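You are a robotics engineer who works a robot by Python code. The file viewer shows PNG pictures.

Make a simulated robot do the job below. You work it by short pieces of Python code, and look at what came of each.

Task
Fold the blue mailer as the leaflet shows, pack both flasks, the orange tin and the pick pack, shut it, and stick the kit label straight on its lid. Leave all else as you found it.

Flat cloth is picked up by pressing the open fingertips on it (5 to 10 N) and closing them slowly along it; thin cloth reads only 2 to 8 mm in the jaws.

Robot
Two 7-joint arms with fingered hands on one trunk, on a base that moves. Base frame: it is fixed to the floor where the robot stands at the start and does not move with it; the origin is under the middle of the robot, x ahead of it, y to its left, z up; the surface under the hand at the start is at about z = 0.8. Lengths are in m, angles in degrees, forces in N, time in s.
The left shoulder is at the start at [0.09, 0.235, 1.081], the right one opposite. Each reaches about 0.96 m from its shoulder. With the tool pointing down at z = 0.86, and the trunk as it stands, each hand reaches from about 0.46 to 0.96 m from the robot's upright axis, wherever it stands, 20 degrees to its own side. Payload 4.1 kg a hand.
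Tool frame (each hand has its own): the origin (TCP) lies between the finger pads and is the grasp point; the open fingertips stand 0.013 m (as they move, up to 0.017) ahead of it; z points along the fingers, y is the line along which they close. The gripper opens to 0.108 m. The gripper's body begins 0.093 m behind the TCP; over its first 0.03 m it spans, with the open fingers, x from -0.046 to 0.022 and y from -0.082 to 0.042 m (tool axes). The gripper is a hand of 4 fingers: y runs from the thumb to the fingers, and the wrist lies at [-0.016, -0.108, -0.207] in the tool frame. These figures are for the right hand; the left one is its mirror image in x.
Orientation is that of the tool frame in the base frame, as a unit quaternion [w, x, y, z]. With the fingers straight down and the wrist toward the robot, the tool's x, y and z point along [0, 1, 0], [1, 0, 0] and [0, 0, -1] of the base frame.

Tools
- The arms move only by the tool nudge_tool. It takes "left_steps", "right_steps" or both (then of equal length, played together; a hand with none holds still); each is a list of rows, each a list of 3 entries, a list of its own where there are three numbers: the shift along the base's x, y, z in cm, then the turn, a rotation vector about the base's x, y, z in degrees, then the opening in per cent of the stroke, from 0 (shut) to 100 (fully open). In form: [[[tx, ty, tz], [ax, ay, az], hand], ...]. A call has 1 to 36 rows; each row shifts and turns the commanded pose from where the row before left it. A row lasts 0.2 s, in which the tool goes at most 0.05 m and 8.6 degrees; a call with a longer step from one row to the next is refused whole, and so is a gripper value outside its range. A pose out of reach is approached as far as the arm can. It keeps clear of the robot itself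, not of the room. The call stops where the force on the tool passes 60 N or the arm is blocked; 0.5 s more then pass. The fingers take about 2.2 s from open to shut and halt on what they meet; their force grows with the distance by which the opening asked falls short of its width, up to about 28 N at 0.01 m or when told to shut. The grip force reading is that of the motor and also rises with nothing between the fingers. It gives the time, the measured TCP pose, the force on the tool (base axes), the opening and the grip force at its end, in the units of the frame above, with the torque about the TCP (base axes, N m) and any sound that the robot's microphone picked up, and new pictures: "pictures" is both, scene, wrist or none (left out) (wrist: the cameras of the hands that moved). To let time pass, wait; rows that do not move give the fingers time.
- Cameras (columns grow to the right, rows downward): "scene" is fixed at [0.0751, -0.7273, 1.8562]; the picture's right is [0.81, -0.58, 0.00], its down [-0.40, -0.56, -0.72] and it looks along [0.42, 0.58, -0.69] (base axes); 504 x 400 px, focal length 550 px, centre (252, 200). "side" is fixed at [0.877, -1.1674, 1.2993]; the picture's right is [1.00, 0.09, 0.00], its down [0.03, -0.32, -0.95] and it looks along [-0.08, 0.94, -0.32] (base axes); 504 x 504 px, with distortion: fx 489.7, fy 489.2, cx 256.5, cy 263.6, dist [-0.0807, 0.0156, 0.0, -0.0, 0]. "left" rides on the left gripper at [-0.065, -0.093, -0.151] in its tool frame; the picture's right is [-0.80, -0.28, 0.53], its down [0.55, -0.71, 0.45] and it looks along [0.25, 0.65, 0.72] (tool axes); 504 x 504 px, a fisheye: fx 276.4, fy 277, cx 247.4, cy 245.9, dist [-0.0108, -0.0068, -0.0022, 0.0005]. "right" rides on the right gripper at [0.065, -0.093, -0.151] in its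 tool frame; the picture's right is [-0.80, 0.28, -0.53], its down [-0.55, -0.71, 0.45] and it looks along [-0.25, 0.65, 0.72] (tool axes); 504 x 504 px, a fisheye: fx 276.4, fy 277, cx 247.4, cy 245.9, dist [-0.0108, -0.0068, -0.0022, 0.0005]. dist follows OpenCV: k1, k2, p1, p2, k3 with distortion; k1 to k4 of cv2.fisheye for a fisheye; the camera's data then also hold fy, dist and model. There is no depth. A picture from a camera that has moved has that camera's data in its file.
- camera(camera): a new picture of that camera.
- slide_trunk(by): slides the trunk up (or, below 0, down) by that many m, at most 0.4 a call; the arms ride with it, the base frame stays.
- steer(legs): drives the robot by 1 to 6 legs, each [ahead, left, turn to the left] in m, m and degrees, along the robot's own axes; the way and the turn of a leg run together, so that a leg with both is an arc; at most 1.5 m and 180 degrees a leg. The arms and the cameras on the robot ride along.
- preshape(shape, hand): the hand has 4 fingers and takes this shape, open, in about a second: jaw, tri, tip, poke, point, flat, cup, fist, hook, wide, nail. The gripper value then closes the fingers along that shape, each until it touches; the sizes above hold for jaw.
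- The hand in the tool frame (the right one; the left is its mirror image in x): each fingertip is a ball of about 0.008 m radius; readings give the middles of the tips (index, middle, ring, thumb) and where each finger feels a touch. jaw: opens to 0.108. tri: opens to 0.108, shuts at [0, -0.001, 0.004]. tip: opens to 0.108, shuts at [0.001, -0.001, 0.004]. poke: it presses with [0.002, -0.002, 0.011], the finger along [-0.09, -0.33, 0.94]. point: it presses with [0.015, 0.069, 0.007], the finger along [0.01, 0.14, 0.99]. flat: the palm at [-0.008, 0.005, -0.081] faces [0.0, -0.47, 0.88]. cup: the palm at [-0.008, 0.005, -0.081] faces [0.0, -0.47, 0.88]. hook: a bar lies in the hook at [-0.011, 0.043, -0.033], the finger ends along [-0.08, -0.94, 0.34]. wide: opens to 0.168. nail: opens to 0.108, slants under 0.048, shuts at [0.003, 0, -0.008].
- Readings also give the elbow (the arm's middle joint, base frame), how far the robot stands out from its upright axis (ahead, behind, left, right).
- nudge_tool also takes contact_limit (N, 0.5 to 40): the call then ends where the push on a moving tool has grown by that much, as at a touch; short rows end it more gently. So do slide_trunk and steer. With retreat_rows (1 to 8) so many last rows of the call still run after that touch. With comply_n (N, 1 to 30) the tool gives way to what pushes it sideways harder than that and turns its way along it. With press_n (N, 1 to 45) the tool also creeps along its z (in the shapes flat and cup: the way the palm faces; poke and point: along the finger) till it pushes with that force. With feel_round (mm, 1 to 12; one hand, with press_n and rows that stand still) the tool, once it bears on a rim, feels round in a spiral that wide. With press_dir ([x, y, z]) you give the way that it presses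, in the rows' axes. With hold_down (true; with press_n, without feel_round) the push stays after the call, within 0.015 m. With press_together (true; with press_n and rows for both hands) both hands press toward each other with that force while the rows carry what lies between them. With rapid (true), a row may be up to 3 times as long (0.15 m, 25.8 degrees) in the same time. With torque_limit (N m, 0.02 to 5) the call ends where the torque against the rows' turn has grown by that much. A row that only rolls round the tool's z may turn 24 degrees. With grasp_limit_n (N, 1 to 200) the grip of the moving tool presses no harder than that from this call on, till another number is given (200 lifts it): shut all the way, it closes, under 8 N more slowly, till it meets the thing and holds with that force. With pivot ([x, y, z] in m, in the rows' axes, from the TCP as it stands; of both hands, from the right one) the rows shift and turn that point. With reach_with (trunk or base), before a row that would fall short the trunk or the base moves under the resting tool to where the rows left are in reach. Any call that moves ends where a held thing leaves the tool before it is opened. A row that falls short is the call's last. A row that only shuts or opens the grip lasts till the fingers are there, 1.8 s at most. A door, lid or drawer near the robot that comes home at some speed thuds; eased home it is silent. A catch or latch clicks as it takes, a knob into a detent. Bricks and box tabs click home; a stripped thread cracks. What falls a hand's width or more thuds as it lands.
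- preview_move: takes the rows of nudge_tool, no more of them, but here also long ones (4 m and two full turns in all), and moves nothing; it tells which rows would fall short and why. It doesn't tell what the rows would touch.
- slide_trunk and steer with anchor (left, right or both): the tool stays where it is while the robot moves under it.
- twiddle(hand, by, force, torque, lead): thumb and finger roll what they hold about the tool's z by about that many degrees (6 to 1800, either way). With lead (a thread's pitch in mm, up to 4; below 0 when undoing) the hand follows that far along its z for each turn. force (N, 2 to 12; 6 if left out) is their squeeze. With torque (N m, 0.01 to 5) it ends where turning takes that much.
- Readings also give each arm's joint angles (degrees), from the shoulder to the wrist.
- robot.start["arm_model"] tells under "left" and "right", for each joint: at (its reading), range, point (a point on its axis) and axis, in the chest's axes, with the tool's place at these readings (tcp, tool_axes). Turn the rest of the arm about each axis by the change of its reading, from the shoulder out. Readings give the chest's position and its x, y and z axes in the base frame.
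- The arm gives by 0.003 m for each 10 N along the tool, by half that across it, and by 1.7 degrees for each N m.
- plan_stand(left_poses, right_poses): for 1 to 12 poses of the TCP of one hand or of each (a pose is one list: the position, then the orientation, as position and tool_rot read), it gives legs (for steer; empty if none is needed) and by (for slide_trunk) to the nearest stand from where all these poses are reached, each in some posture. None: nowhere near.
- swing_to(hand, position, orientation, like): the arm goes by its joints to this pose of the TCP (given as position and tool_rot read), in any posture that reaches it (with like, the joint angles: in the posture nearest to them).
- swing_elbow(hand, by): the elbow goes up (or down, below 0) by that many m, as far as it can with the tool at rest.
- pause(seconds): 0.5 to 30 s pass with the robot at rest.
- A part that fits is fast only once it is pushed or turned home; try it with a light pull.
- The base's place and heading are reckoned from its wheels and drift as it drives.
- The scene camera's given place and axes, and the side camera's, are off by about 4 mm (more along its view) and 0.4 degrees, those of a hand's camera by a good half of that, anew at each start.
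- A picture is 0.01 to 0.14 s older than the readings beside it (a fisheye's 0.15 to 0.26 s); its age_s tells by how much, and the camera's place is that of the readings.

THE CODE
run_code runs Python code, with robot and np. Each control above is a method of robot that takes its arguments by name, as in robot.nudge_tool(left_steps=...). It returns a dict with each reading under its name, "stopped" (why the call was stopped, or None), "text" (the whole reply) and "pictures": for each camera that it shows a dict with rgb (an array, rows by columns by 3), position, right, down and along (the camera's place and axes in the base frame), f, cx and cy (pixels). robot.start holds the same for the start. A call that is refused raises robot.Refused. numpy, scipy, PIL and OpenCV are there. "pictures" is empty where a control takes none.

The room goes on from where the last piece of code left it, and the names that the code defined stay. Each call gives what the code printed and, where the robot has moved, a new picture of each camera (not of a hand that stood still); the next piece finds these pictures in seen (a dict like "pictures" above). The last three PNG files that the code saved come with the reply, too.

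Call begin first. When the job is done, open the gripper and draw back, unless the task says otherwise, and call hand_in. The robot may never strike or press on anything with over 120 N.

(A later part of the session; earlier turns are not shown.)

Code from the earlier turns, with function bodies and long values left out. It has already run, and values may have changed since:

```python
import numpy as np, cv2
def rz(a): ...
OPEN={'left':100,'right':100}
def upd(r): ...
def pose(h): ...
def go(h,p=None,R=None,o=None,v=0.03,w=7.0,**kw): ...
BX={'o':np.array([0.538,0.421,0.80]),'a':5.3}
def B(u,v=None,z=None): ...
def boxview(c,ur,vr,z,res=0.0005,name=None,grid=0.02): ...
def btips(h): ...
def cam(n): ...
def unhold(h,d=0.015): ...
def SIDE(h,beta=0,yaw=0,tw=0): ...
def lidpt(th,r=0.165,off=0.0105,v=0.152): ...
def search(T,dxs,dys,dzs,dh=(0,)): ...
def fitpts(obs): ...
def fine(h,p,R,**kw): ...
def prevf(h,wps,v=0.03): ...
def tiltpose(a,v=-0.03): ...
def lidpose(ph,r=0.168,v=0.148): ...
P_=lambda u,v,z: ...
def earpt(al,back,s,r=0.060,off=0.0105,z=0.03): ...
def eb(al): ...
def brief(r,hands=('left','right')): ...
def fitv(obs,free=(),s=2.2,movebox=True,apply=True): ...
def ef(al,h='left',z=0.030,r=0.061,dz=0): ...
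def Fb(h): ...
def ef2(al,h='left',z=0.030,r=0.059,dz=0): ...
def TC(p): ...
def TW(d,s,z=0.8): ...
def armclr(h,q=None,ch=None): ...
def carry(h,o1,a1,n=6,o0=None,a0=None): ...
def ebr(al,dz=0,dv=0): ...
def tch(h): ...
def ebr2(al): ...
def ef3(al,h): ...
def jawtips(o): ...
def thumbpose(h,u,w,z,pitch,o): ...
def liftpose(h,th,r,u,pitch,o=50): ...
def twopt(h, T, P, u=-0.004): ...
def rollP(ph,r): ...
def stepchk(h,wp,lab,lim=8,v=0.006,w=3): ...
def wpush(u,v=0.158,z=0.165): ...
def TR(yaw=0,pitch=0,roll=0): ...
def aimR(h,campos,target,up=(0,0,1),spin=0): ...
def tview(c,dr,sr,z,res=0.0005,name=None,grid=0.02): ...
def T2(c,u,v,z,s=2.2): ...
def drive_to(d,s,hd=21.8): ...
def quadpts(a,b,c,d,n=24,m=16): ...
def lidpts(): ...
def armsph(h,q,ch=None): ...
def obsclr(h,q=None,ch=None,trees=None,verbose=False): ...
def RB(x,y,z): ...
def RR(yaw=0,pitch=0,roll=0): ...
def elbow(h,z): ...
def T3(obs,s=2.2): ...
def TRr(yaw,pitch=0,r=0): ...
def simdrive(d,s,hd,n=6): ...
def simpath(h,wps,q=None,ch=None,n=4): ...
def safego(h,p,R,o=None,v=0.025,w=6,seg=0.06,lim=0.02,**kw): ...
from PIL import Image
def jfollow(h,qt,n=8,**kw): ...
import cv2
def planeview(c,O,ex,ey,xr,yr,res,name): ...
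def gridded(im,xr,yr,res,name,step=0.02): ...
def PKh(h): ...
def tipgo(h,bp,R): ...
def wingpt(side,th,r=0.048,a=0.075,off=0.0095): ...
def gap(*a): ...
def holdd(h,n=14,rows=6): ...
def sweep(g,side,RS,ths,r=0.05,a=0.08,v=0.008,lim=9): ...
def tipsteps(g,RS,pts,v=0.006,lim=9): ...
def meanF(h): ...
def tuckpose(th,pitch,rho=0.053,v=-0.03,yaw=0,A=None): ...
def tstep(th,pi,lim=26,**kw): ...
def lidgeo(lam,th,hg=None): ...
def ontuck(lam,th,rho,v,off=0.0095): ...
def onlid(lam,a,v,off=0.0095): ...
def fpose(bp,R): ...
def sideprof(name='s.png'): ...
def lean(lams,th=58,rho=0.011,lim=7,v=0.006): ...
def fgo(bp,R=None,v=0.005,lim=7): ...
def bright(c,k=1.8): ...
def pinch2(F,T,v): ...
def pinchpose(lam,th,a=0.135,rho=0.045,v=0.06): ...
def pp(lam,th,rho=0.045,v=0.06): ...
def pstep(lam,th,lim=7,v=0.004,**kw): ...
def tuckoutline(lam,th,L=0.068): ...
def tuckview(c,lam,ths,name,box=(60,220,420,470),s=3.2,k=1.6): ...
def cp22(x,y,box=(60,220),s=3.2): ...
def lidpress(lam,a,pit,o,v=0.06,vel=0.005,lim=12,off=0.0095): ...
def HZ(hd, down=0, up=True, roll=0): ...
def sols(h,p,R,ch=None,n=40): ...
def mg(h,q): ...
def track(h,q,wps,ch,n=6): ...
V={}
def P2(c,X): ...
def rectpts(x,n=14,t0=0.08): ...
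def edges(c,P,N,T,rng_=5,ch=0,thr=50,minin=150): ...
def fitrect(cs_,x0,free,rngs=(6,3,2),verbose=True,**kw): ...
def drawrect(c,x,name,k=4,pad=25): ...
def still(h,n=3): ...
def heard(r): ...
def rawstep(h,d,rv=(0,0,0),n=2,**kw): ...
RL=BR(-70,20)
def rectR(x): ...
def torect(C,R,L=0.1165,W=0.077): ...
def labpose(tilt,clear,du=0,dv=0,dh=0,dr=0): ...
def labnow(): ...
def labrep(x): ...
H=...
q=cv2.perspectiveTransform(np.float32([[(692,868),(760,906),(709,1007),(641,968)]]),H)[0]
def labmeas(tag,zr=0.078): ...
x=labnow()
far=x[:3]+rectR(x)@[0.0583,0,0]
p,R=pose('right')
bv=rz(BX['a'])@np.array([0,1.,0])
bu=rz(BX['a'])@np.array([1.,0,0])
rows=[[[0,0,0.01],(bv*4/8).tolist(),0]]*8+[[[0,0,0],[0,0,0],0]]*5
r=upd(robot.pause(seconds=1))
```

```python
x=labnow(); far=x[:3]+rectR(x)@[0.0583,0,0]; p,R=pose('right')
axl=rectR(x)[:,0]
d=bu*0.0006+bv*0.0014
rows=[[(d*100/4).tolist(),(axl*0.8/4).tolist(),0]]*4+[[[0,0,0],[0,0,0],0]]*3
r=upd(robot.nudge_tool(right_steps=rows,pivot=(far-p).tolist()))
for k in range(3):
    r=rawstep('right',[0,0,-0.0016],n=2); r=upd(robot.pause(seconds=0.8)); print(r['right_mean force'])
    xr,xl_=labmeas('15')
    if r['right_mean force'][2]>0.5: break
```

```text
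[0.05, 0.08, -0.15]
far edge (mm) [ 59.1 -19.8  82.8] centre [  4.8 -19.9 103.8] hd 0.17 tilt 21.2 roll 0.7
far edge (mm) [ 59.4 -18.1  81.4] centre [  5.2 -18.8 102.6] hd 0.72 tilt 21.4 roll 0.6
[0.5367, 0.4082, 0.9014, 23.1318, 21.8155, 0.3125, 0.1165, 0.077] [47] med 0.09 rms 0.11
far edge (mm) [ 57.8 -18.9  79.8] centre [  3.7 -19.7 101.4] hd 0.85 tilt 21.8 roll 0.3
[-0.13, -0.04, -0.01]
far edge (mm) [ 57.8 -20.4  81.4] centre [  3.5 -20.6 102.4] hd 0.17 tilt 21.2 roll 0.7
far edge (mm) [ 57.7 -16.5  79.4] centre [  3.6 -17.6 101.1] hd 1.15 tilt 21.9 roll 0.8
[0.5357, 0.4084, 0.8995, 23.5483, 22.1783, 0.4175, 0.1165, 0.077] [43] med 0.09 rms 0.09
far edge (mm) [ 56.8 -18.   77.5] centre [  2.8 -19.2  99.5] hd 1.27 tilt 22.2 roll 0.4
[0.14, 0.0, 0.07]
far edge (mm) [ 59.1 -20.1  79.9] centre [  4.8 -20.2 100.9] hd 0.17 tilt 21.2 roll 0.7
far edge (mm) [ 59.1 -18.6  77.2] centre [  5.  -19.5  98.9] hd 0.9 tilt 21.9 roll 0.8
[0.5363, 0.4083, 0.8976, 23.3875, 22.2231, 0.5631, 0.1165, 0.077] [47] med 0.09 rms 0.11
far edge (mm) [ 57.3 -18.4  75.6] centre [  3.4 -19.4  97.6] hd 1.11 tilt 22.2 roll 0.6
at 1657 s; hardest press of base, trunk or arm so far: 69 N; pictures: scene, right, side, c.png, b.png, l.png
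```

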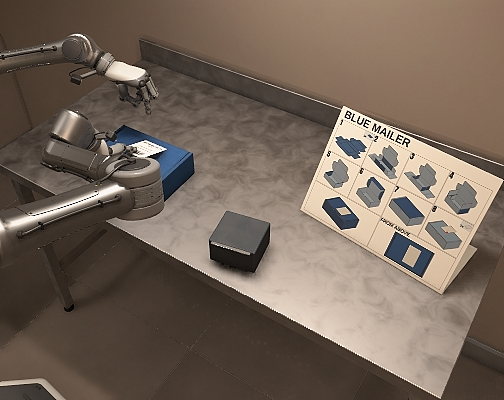

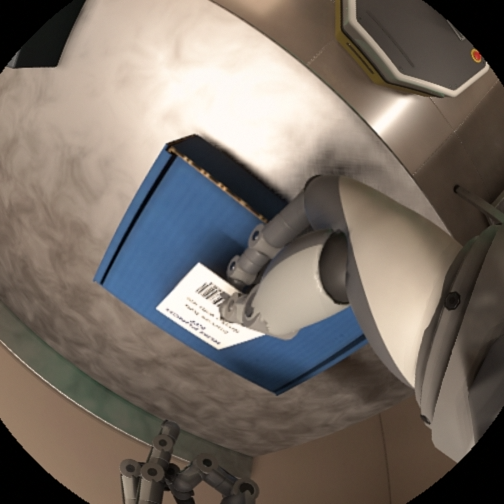

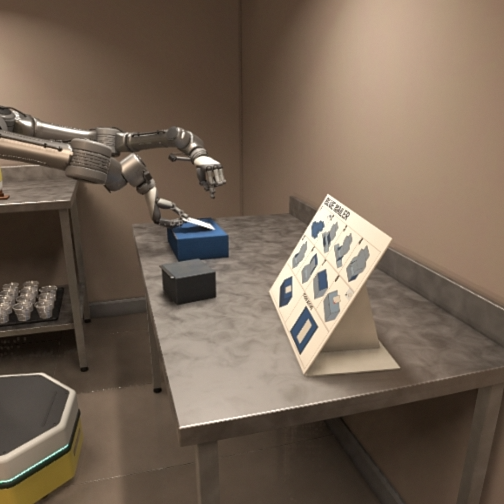

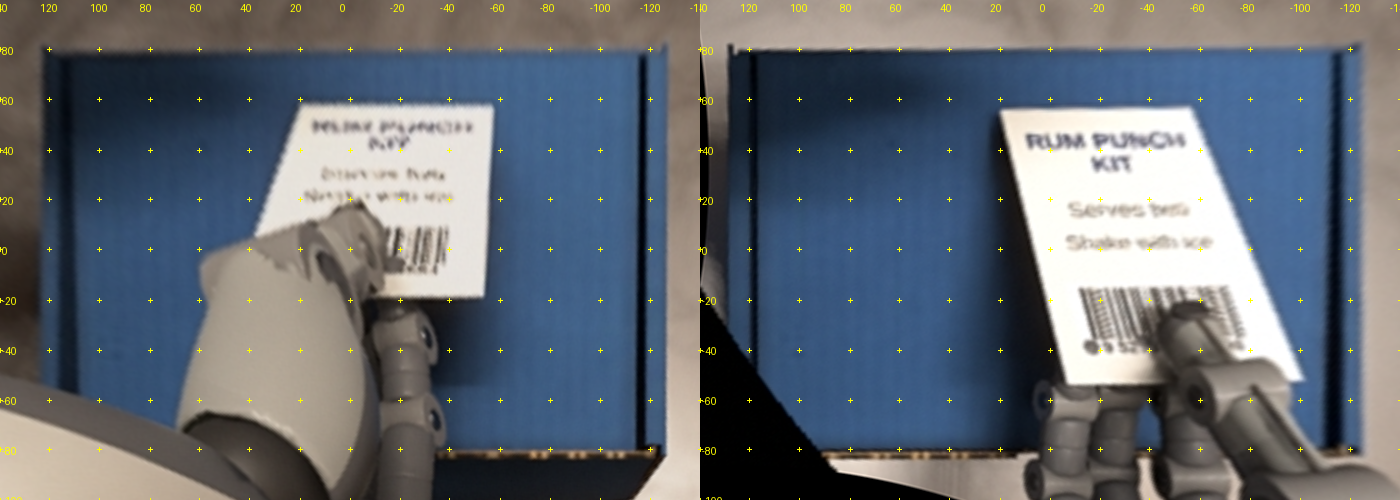

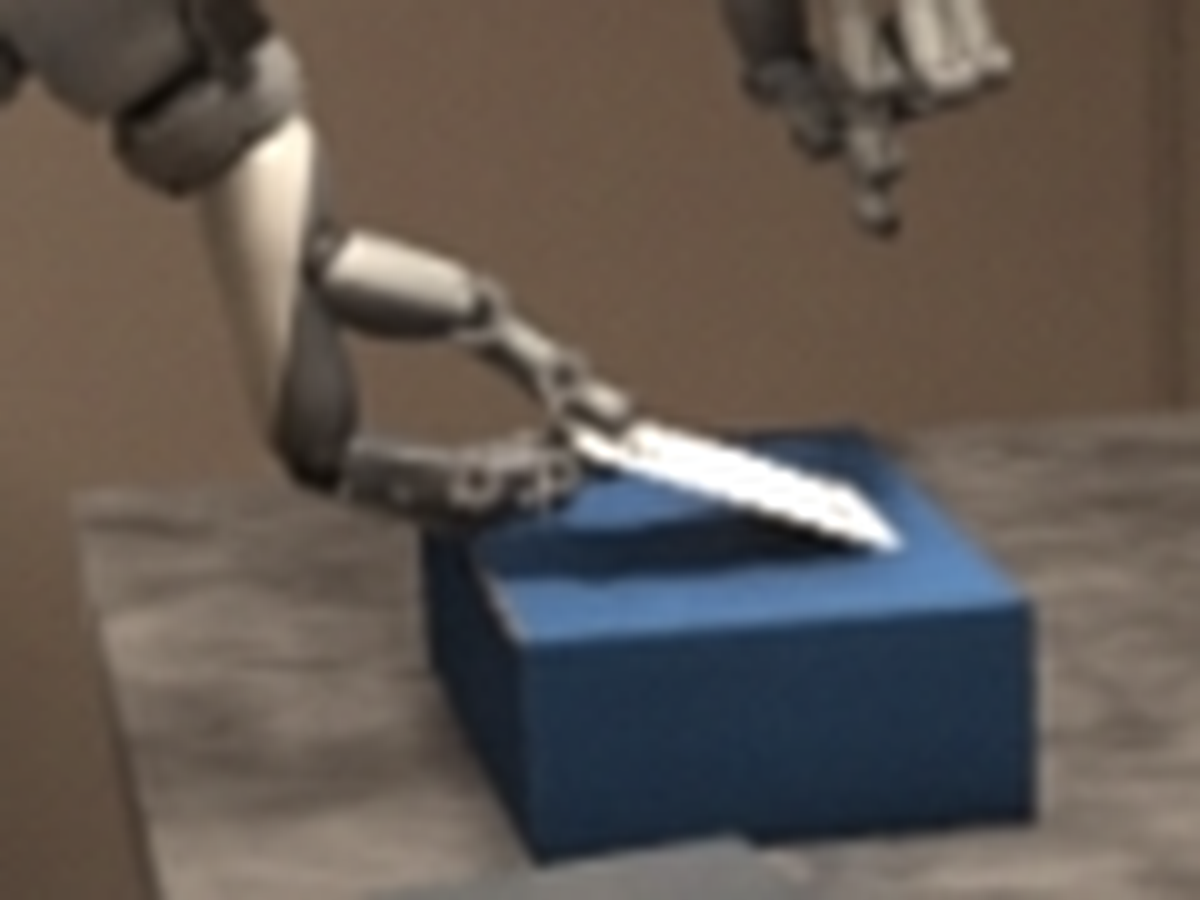

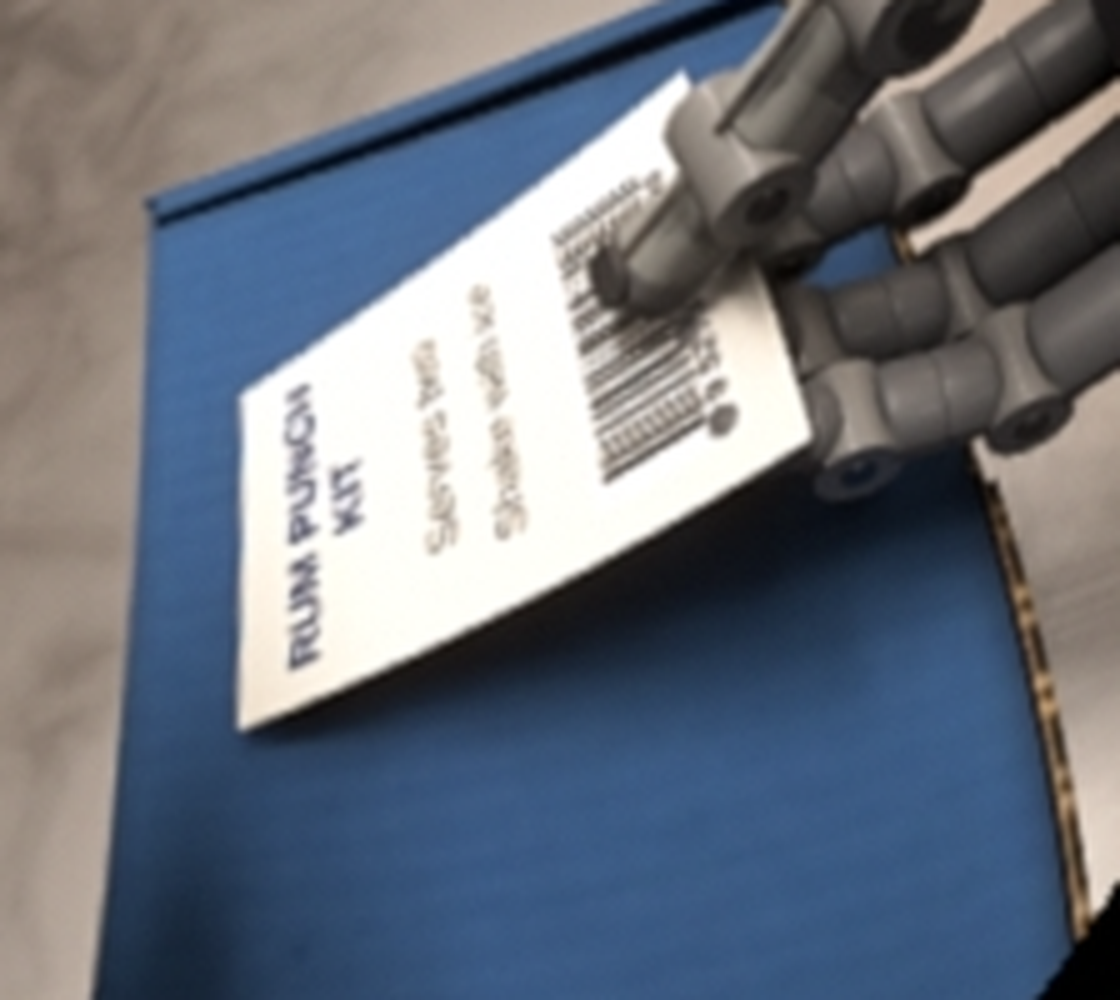

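```python
x=labnow(); far=x[:3]+rectR(x)@[0.0583,0,0]; p,R=pose('right')
d=-bv*0.0012+bu*0.0003
rows=[[(d*100/4).tolist(),[0,0,-0.7/4],0]]*4+[[[0,0,0],[0,0,0],0]]*3
r=upd(robot.nudge_tool(right_steps=rows,pivot=(far-p).tolist()))
r=upd(robot.pause(seconds=0.6)); print(r['right_mean force']); labmeas('16')
r=rawstep('right',[0,0,-0.0015],n=2); r=upd(robot.pause(seconds=1)); print(r['right_mean force'],heard(r))
xr,xl_=labmeas('17')
```

```text
[0.01, -0.03, 0.02]
far edge (mm) [ 60.8 -21.7  79.4] centre [  6.4 -21.1 100.3] hd -0.62 tilt 21.1 roll 0.6
far edge (mm) [ 61.4 -19.6  78.4] centre [  7.3 -19.9 100.1] hd 0.31 tilt 22.0 roll 0.6
[0.5385, 0.4085, 0.8975, 22.614, 22.4157, 0.2038, 0.1165, 0.077] [47] med 0.09 rms 0.09
far edge (mm) [ 59.3 -19.8  75.3] centre [  5.4 -20.1  97.5] hd 0.34 tilt 22.4 roll 0.2
[0.12, -0.27, -0.29] []
far edge (mm) [ 59.5 -21.3  78.4] centre [  5.2 -20.7  99.3] hd -0.62 tilt 21.1 roll 0.6
far edge (mm) [ 60.6 -18.7  76.6] centre [  6.6 -19.   98.3] hd 0.37 tilt 21.8 roll 0.5
[0.5373, 0.4083, 0.8961, 22.6733, 22.2297, 0.2151, 0.1165, 0.077] [47] med 0.09 rms 0.11
far edge (mm) [ 58.2 -19.4  74. ] centre [  4.3 -19.8  96.1] hd 0.4 tilt 22.2 roll 0.2
at 1662 s; hardest press of base, trunk or arm so far: 69 N; pictures: scene, side, c.png, b.png, l.png
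```

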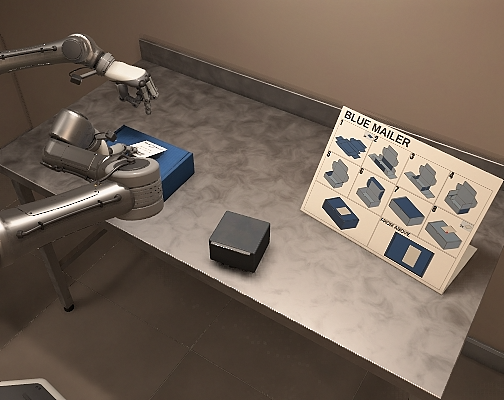

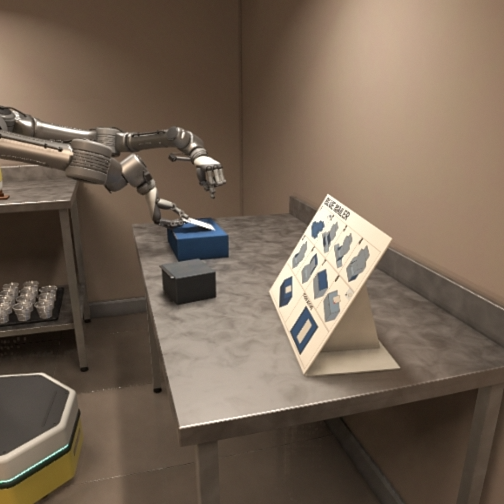

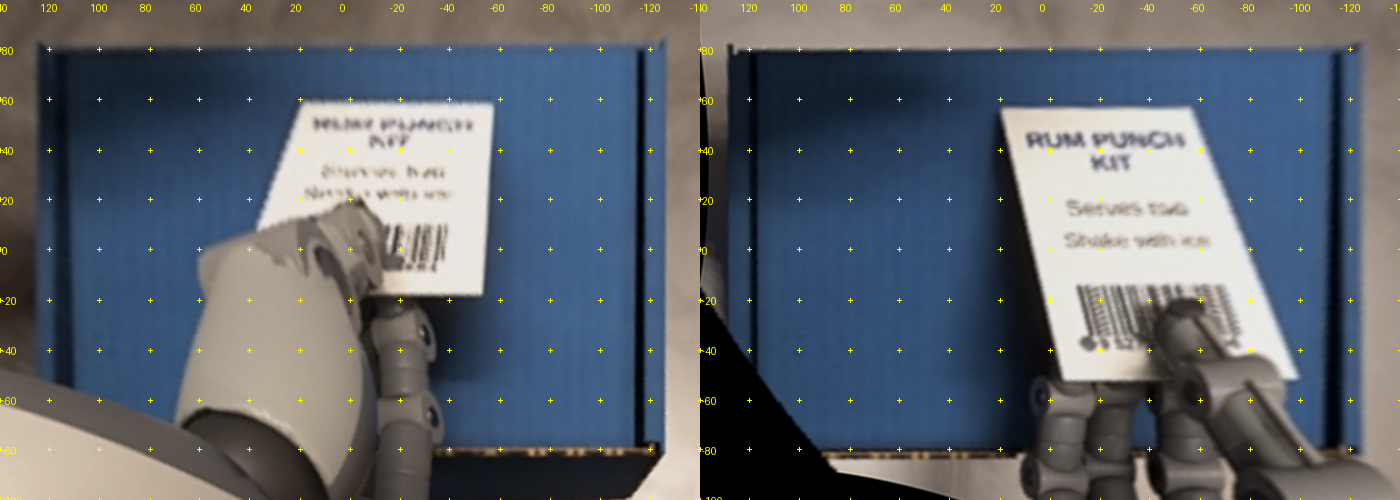

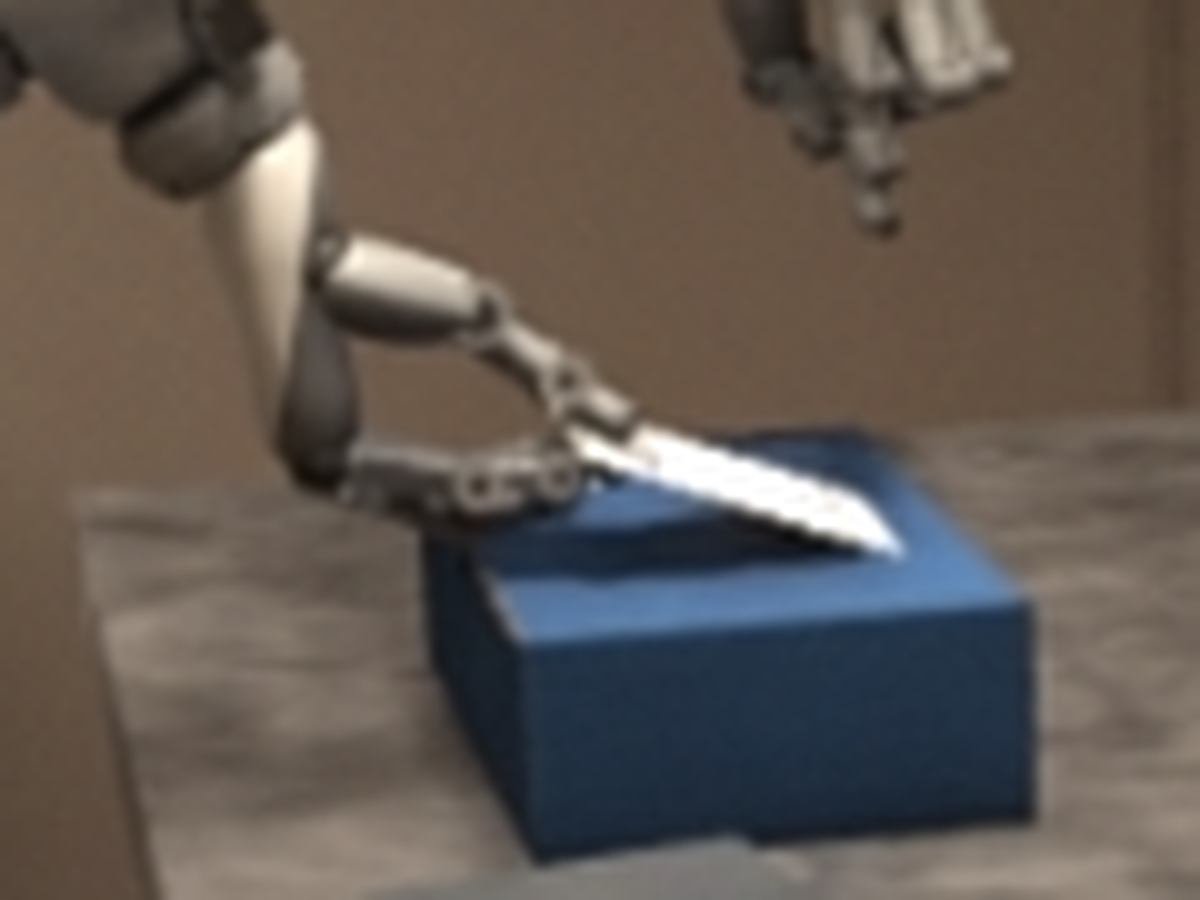

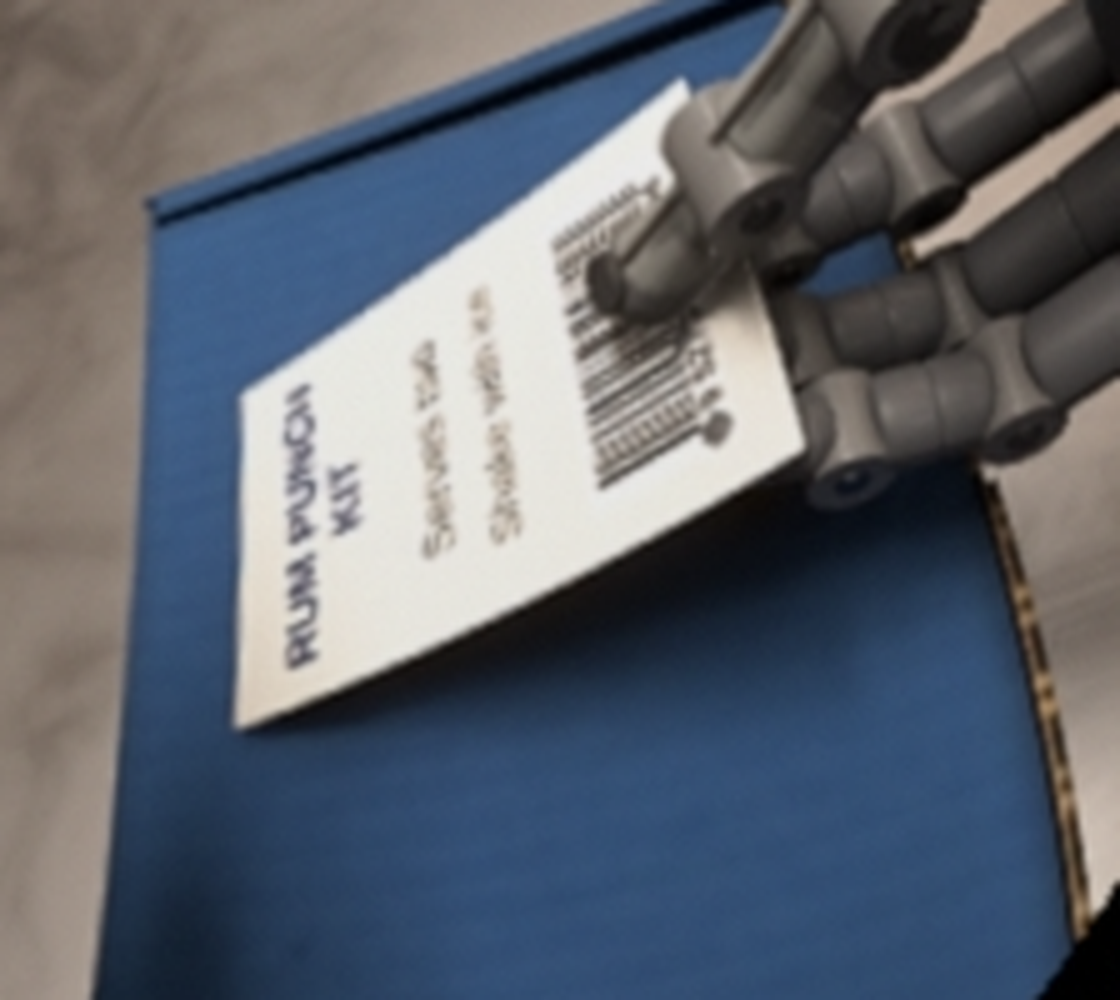

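```python
tipc=B(0.052,-0.0195,0.105)
safego('left',tipc+[0,0,0.03]-RL@PKh('left'),RL,None,v=0.015,lim=0.0)
go('left',B(0.052,-0.0195,0.092)-RL@PKh('left'),RL,None,v=0.006,w=3,contact_limit=2,ok=True)
upd(robot.pause(seconds=0.6)); print(btips('left'))
V['l18']=cam('left'); V['r18']=cam('right')
xl_=fitrect([V['l18']],xl_,[0,1,2,3,4,5],rngs=(10,6,3,2),minin=170); labrep(xl_)
Image.fromarray(V['l18']['rgb'][130:430,180:]).resize((1296,1200),Image.LANCZOS).save('l.png')
Image.fromarray(V['r18']['rgb'][230:430,100:300]).resize((1000,1000),Image.LANCZOS).save('r.png')
cd=cam('side'); Image.fromarray(cd['rgb'][175:265,125:245]).resize((1200,900),Image.LANCZOS).save('b.png')
```

```text
left [0.24   0.0052 0.9358] {'leaf': 0.438, 'lid': 0.058, 'disp': 0.299, 'wall': 0.426, 'table': 0.241} [64, 37, -54, 73, 97, -41, -32] 1.118
t=1666.2 | l box=[53.5, -18.6, 94.5] F=[-0.2, -0.7, 0.3] op=0.0004 g=0.0
    right_touch: [[0.0095, -0.0016, 0.0037], [-0.0094, -0.0017, 0.0021], [-0.0272, -0.0026, 0.0009], [0.0006, -0.002, 0.0023]]
    hardest press of base, trunk or arm so far: 69 N
    stops so far: 1
[[ 51.8 -21.4  92.6]
 [ 55.4   3.2 142. ]
 [ 70.3  14.5 149.2]
 [ 42.5  -4.4 135.8]]
[0.538, 0.4065, 0.8944, 22.7942, 21.982, -0.3493, 0.1165, 0.077] [31] med 0.1 rms 0.33
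far edge (mm) [ 58.2 -21.3  72.6] centre [  4.2 -21.8  94.4] hd 0.52 tilt 22.0 roll -0.3
at 1667 s; hardest press of base, trunk or arm so far: 69 N; pictures: scene, left, side, l.png, r.png, b.png
```

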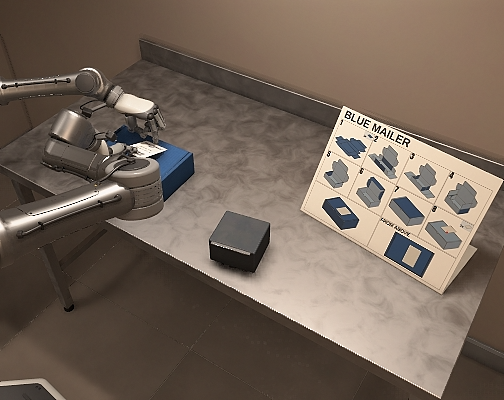

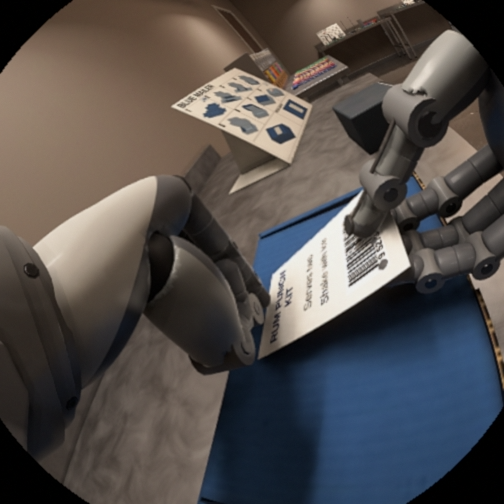

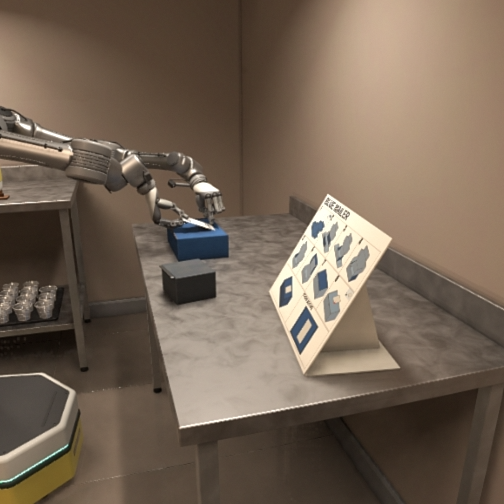

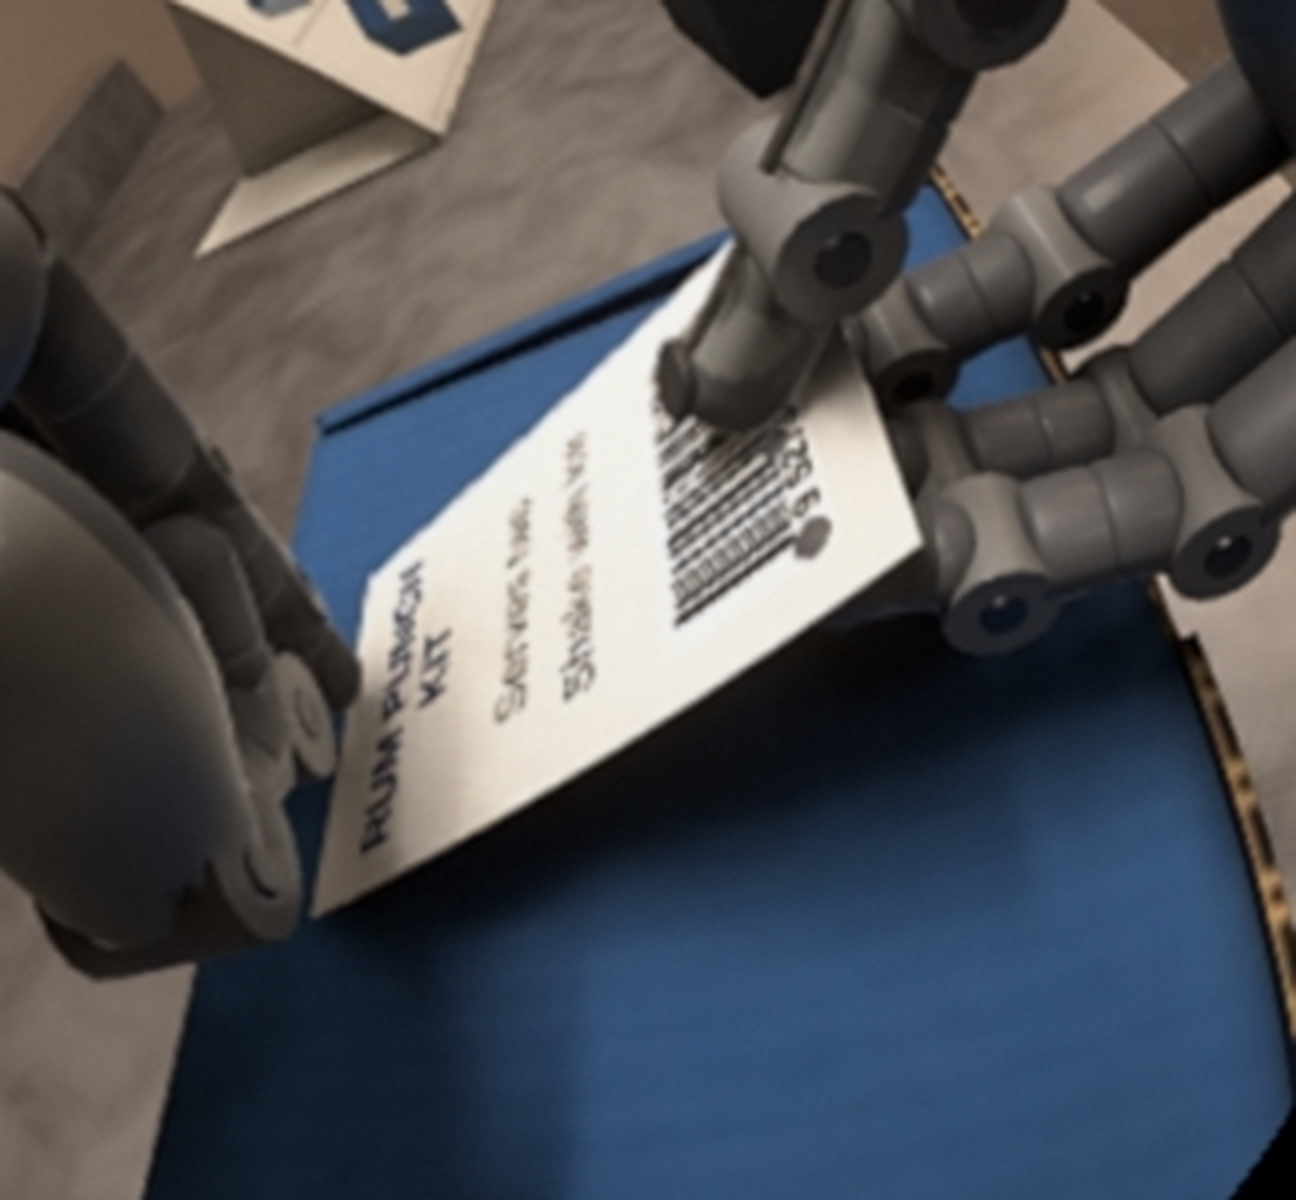

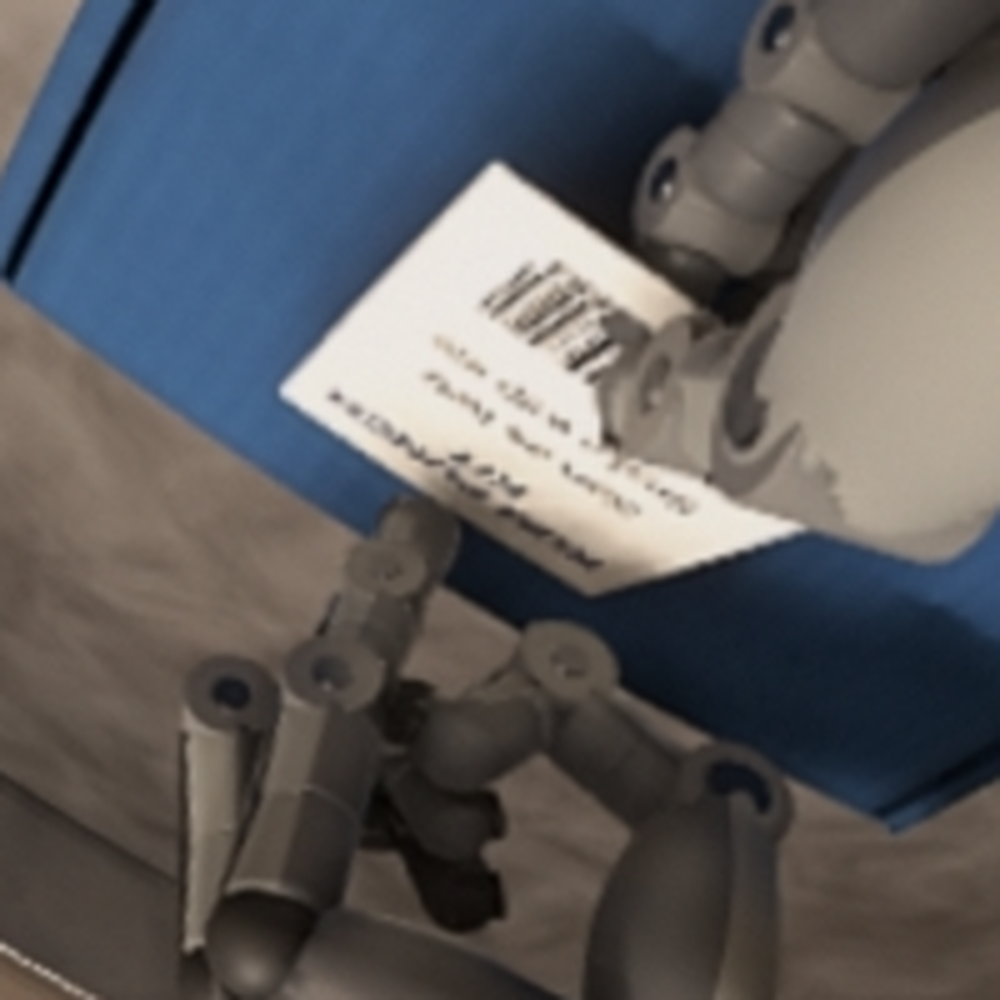

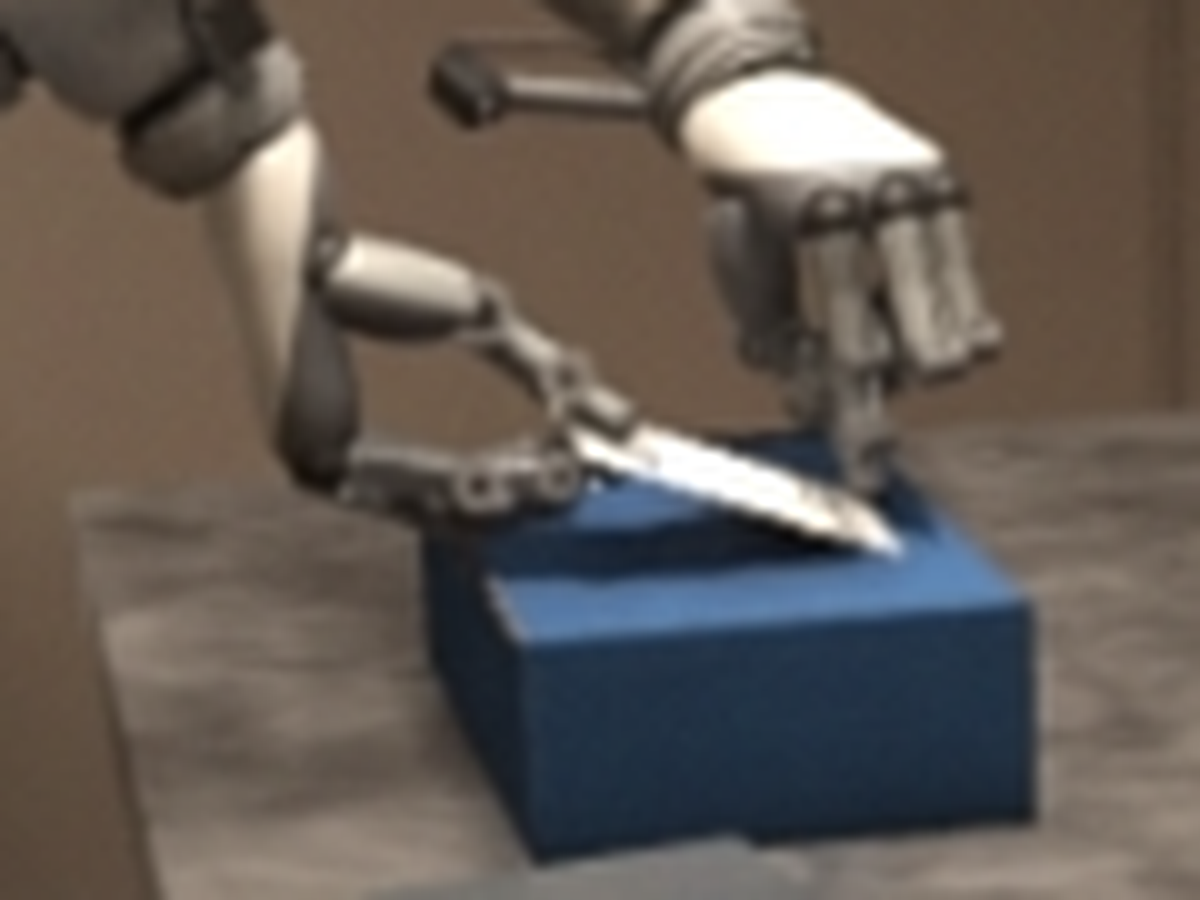

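```python
r=rawstep('left',-bu*0.003+bv*0.0005,n=2)
for k in range(8):
    r=rawstep('left',[0,0,-0.0015],n=2); F=r['left_mean force']; print(btips('left')[0],F,r['right_mean force'],tch('left'))
    if F[2]>1.0 or tch('left'): break
r=upd(robot.nudge_tool(left_steps=[[[0,0,0],[0,0,0],OPEN['left']]]*8,press_n=3,press_dir=[0,0,-1],hold_down=True)); print(r['stopped'],r['left_mean force'],r['right_mean force'],heard(r),btips('left')[0],tch('left'))
V['l19']=cam('left'); V['r19']=cam('right')
x_=fitrect([V['l19']],xl_,[0,1,2,3,4,5],rngs=(6,3,2),minin=170); labrep(x_)
Image.fromarray(V['l19']['rgb'][130:430,180:]).resize((1296,1200),Image.LANCZOS).save('l.png')
cd=cam('side'); Image.fromarray(cd['rgb'][175:265,125:245]).resize((1200,900),Image.LANCZOS).save('b.png')
```

```text
[ 51.8 -20.6  90.8] [-0.02, -0.12, -0.02] [0.12, -0.08, 0.07] None
[ 51.3 -19.9  91.5] [-0.05, 0.17, -0.09] [0.13, -0.07, -0.16] None
[ 51.8 -25.1  87. ] [-0.11, 0.13, 0.55] [0.0, -0.03, 0.09] None
[ 51.2 -18.5  86.3] [1.07, -0.05, 2.75] [-0.6, -0.14, -0.15] [[-0.0055, 0.0024, 0.0114], None, None, None]
None [0.55, 0.38, 2.76] [-0.36, -0.06, -0.13] [] [ 53.1 -21.7  84.8] [[-0.0048, 0.0034, 0.0108], None, None, None]
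[0.5389, 0.4065, 0.8952, 22.1164, 22.2636, -0.8876, 0.1165, 0.077] [29] med 0.06 rms 0.12
far edge (mm) [ 59.  -22.3  73.1] centre [  5.1 -22.1  95.2] hd -0.16 tilt 22.3 roll -0.9
at 1676 s; hardest press of base, trunk or arm so far: 69 N; pictures: scene, left, side, l.png, b.png
```

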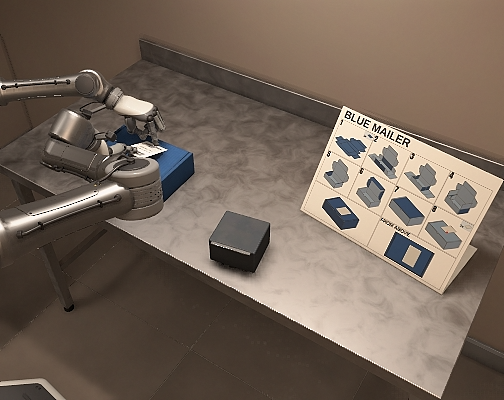

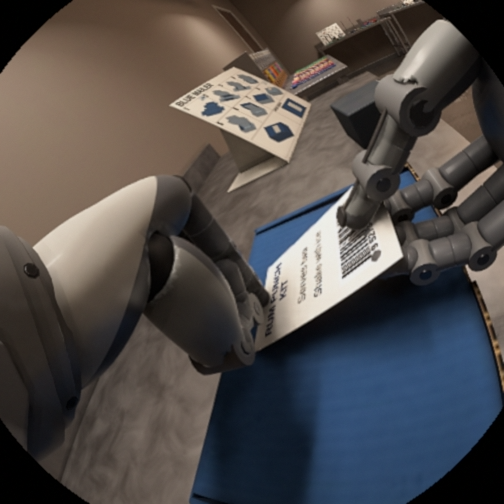

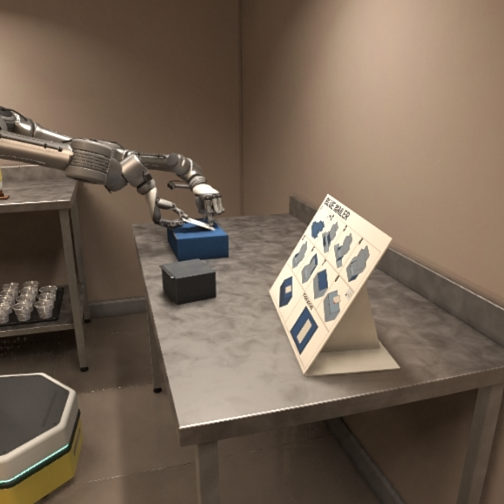

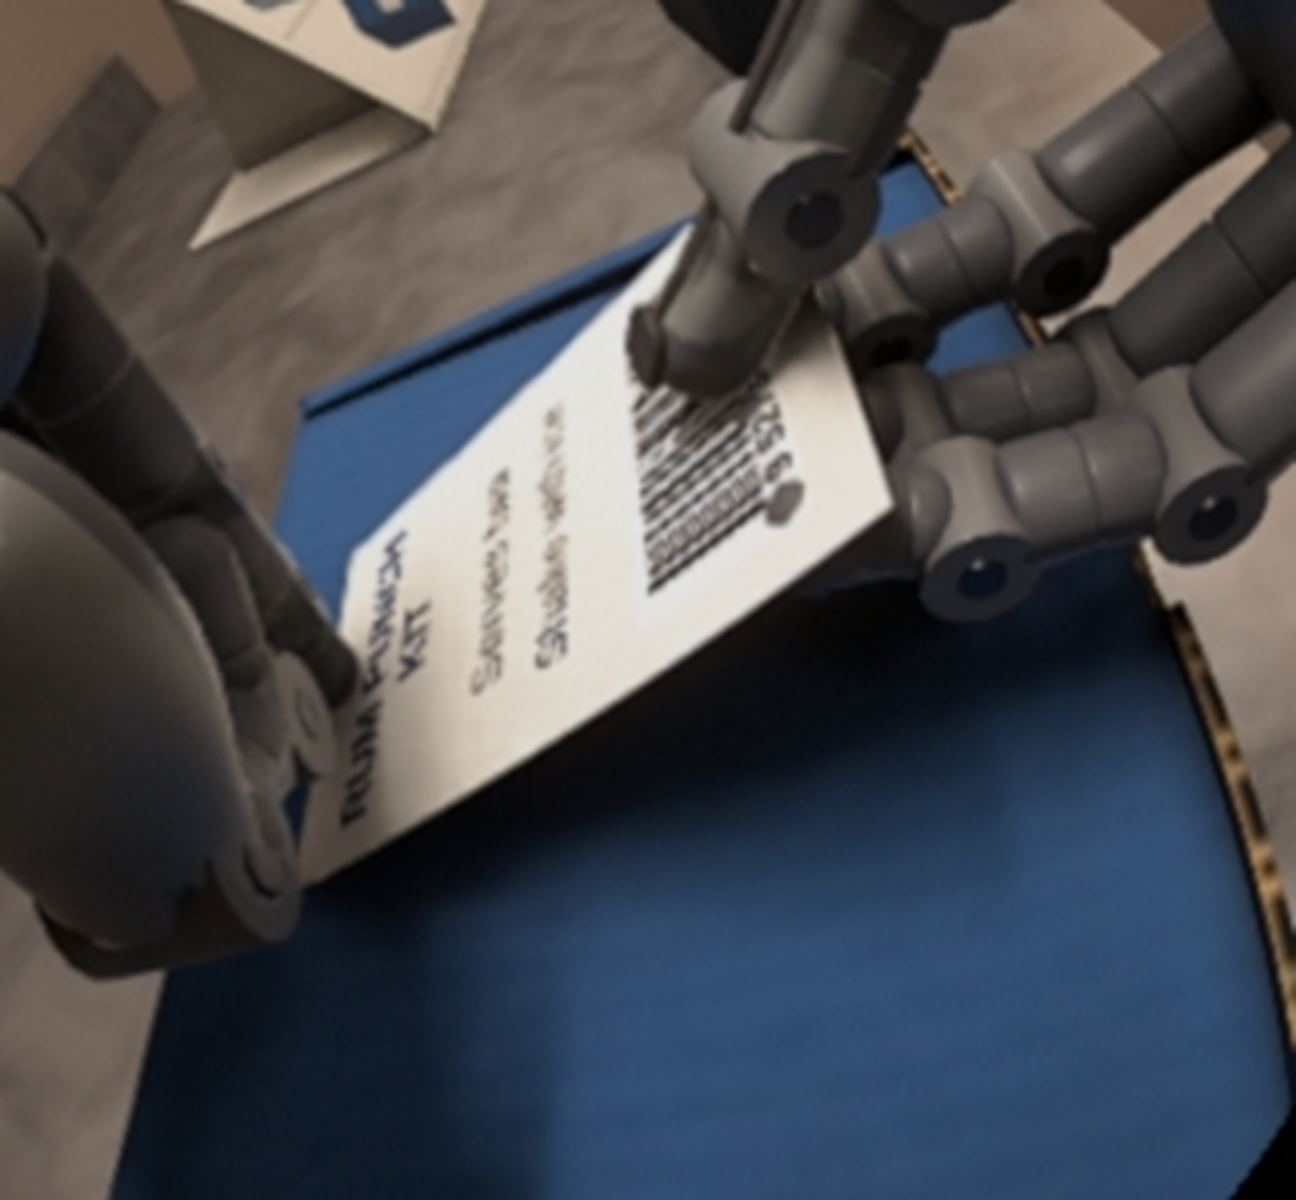

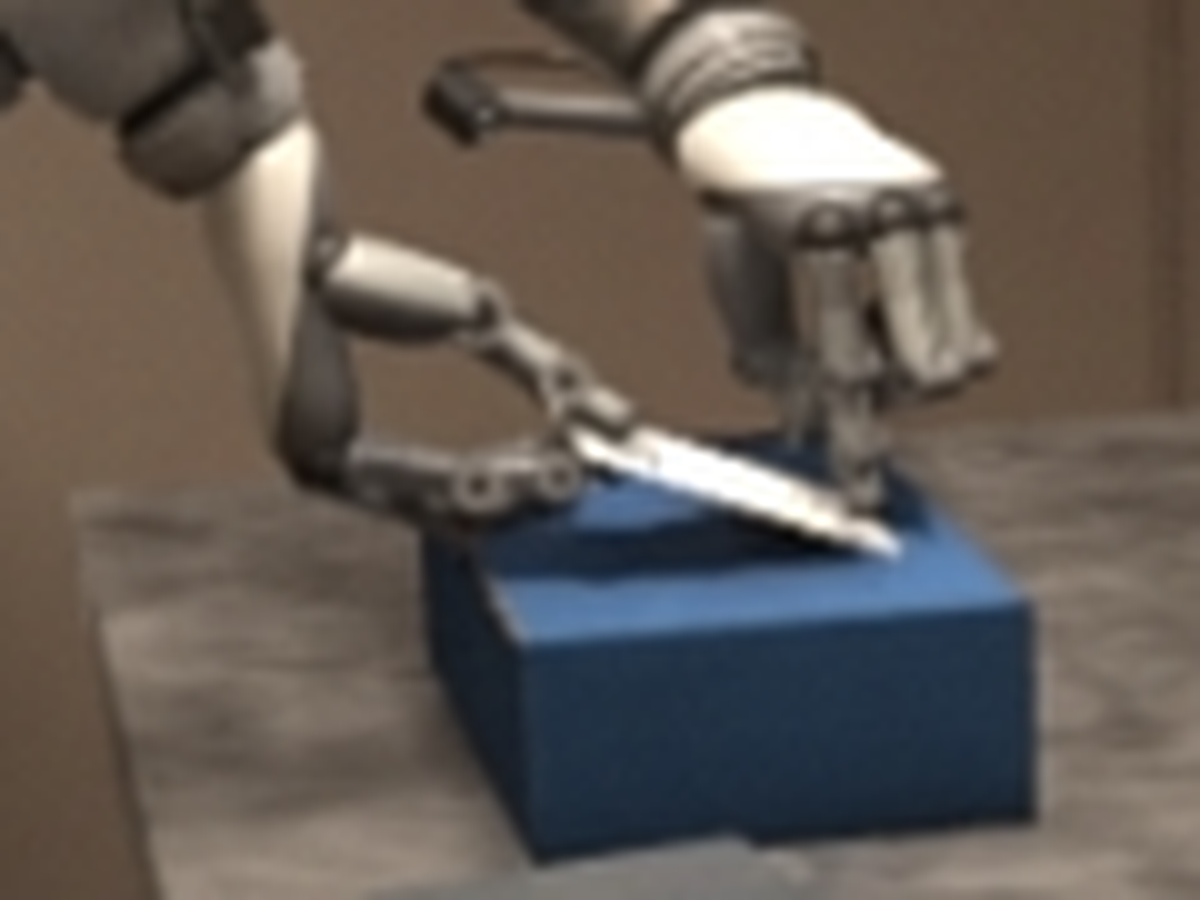

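```python
rows=[[[0,0,0.04],[0,0,0],o] for o in (3,4,5,6,7,8)]+[[[0,0,0],[0,0,0],8]]*5
r=upd(robot.nudge_tool(right_steps=rows)); OPEN['right']=8
print(r['stopped'],r['right_mean force'],r.get('left_mean force'),r['right_opening'],heard(r),tch('right'),tch('left'),btips('right'))
V['l20']=cam('left')
x_=fitrect([V['l20']],x_,[0,1,2,3,4,5],rngs=(12,6,3,2),minin=170); labrep(x_)
Image.fromarray(V['l20']['rgb'][130:430,180:]).resize((1296,1200),Image.LANCZOS).save('l.png')
cd=cam('side'); Image.fromarray(cd['rgb'][175:265,125:245]).resize((1200,900),Image.LANCZOS).save('b.png')
```

```text
None [-0.07, 0.06, 0.24] [0.17, 0.45, 1.98] 0.0084 [] None [[-0.0043, 0.0012, 0.0108], None, None, None] [[-40.9 -29.7 105.9]
 [-39.6 -11.7 105.1]
 [-43.5   7.4 105.5]
 [-32.7 -19.3 129.3]]
[0.5295, 0.3992, 0.8972, 29.6618, 23.7283, -1.1115, 0.1165, 0.077] [29] med 0.04 rms 0.09
far edge (mm) [ 46.5 -18.5  73.8] centre [ -6.4 -25.3  97.2] hd 7.38 tilt 23.7 roll -1.1
at 1680 s; hardest press of base, trunk or arm so far: 69 N; pictures: scene, right, side, l.png, b.png
```

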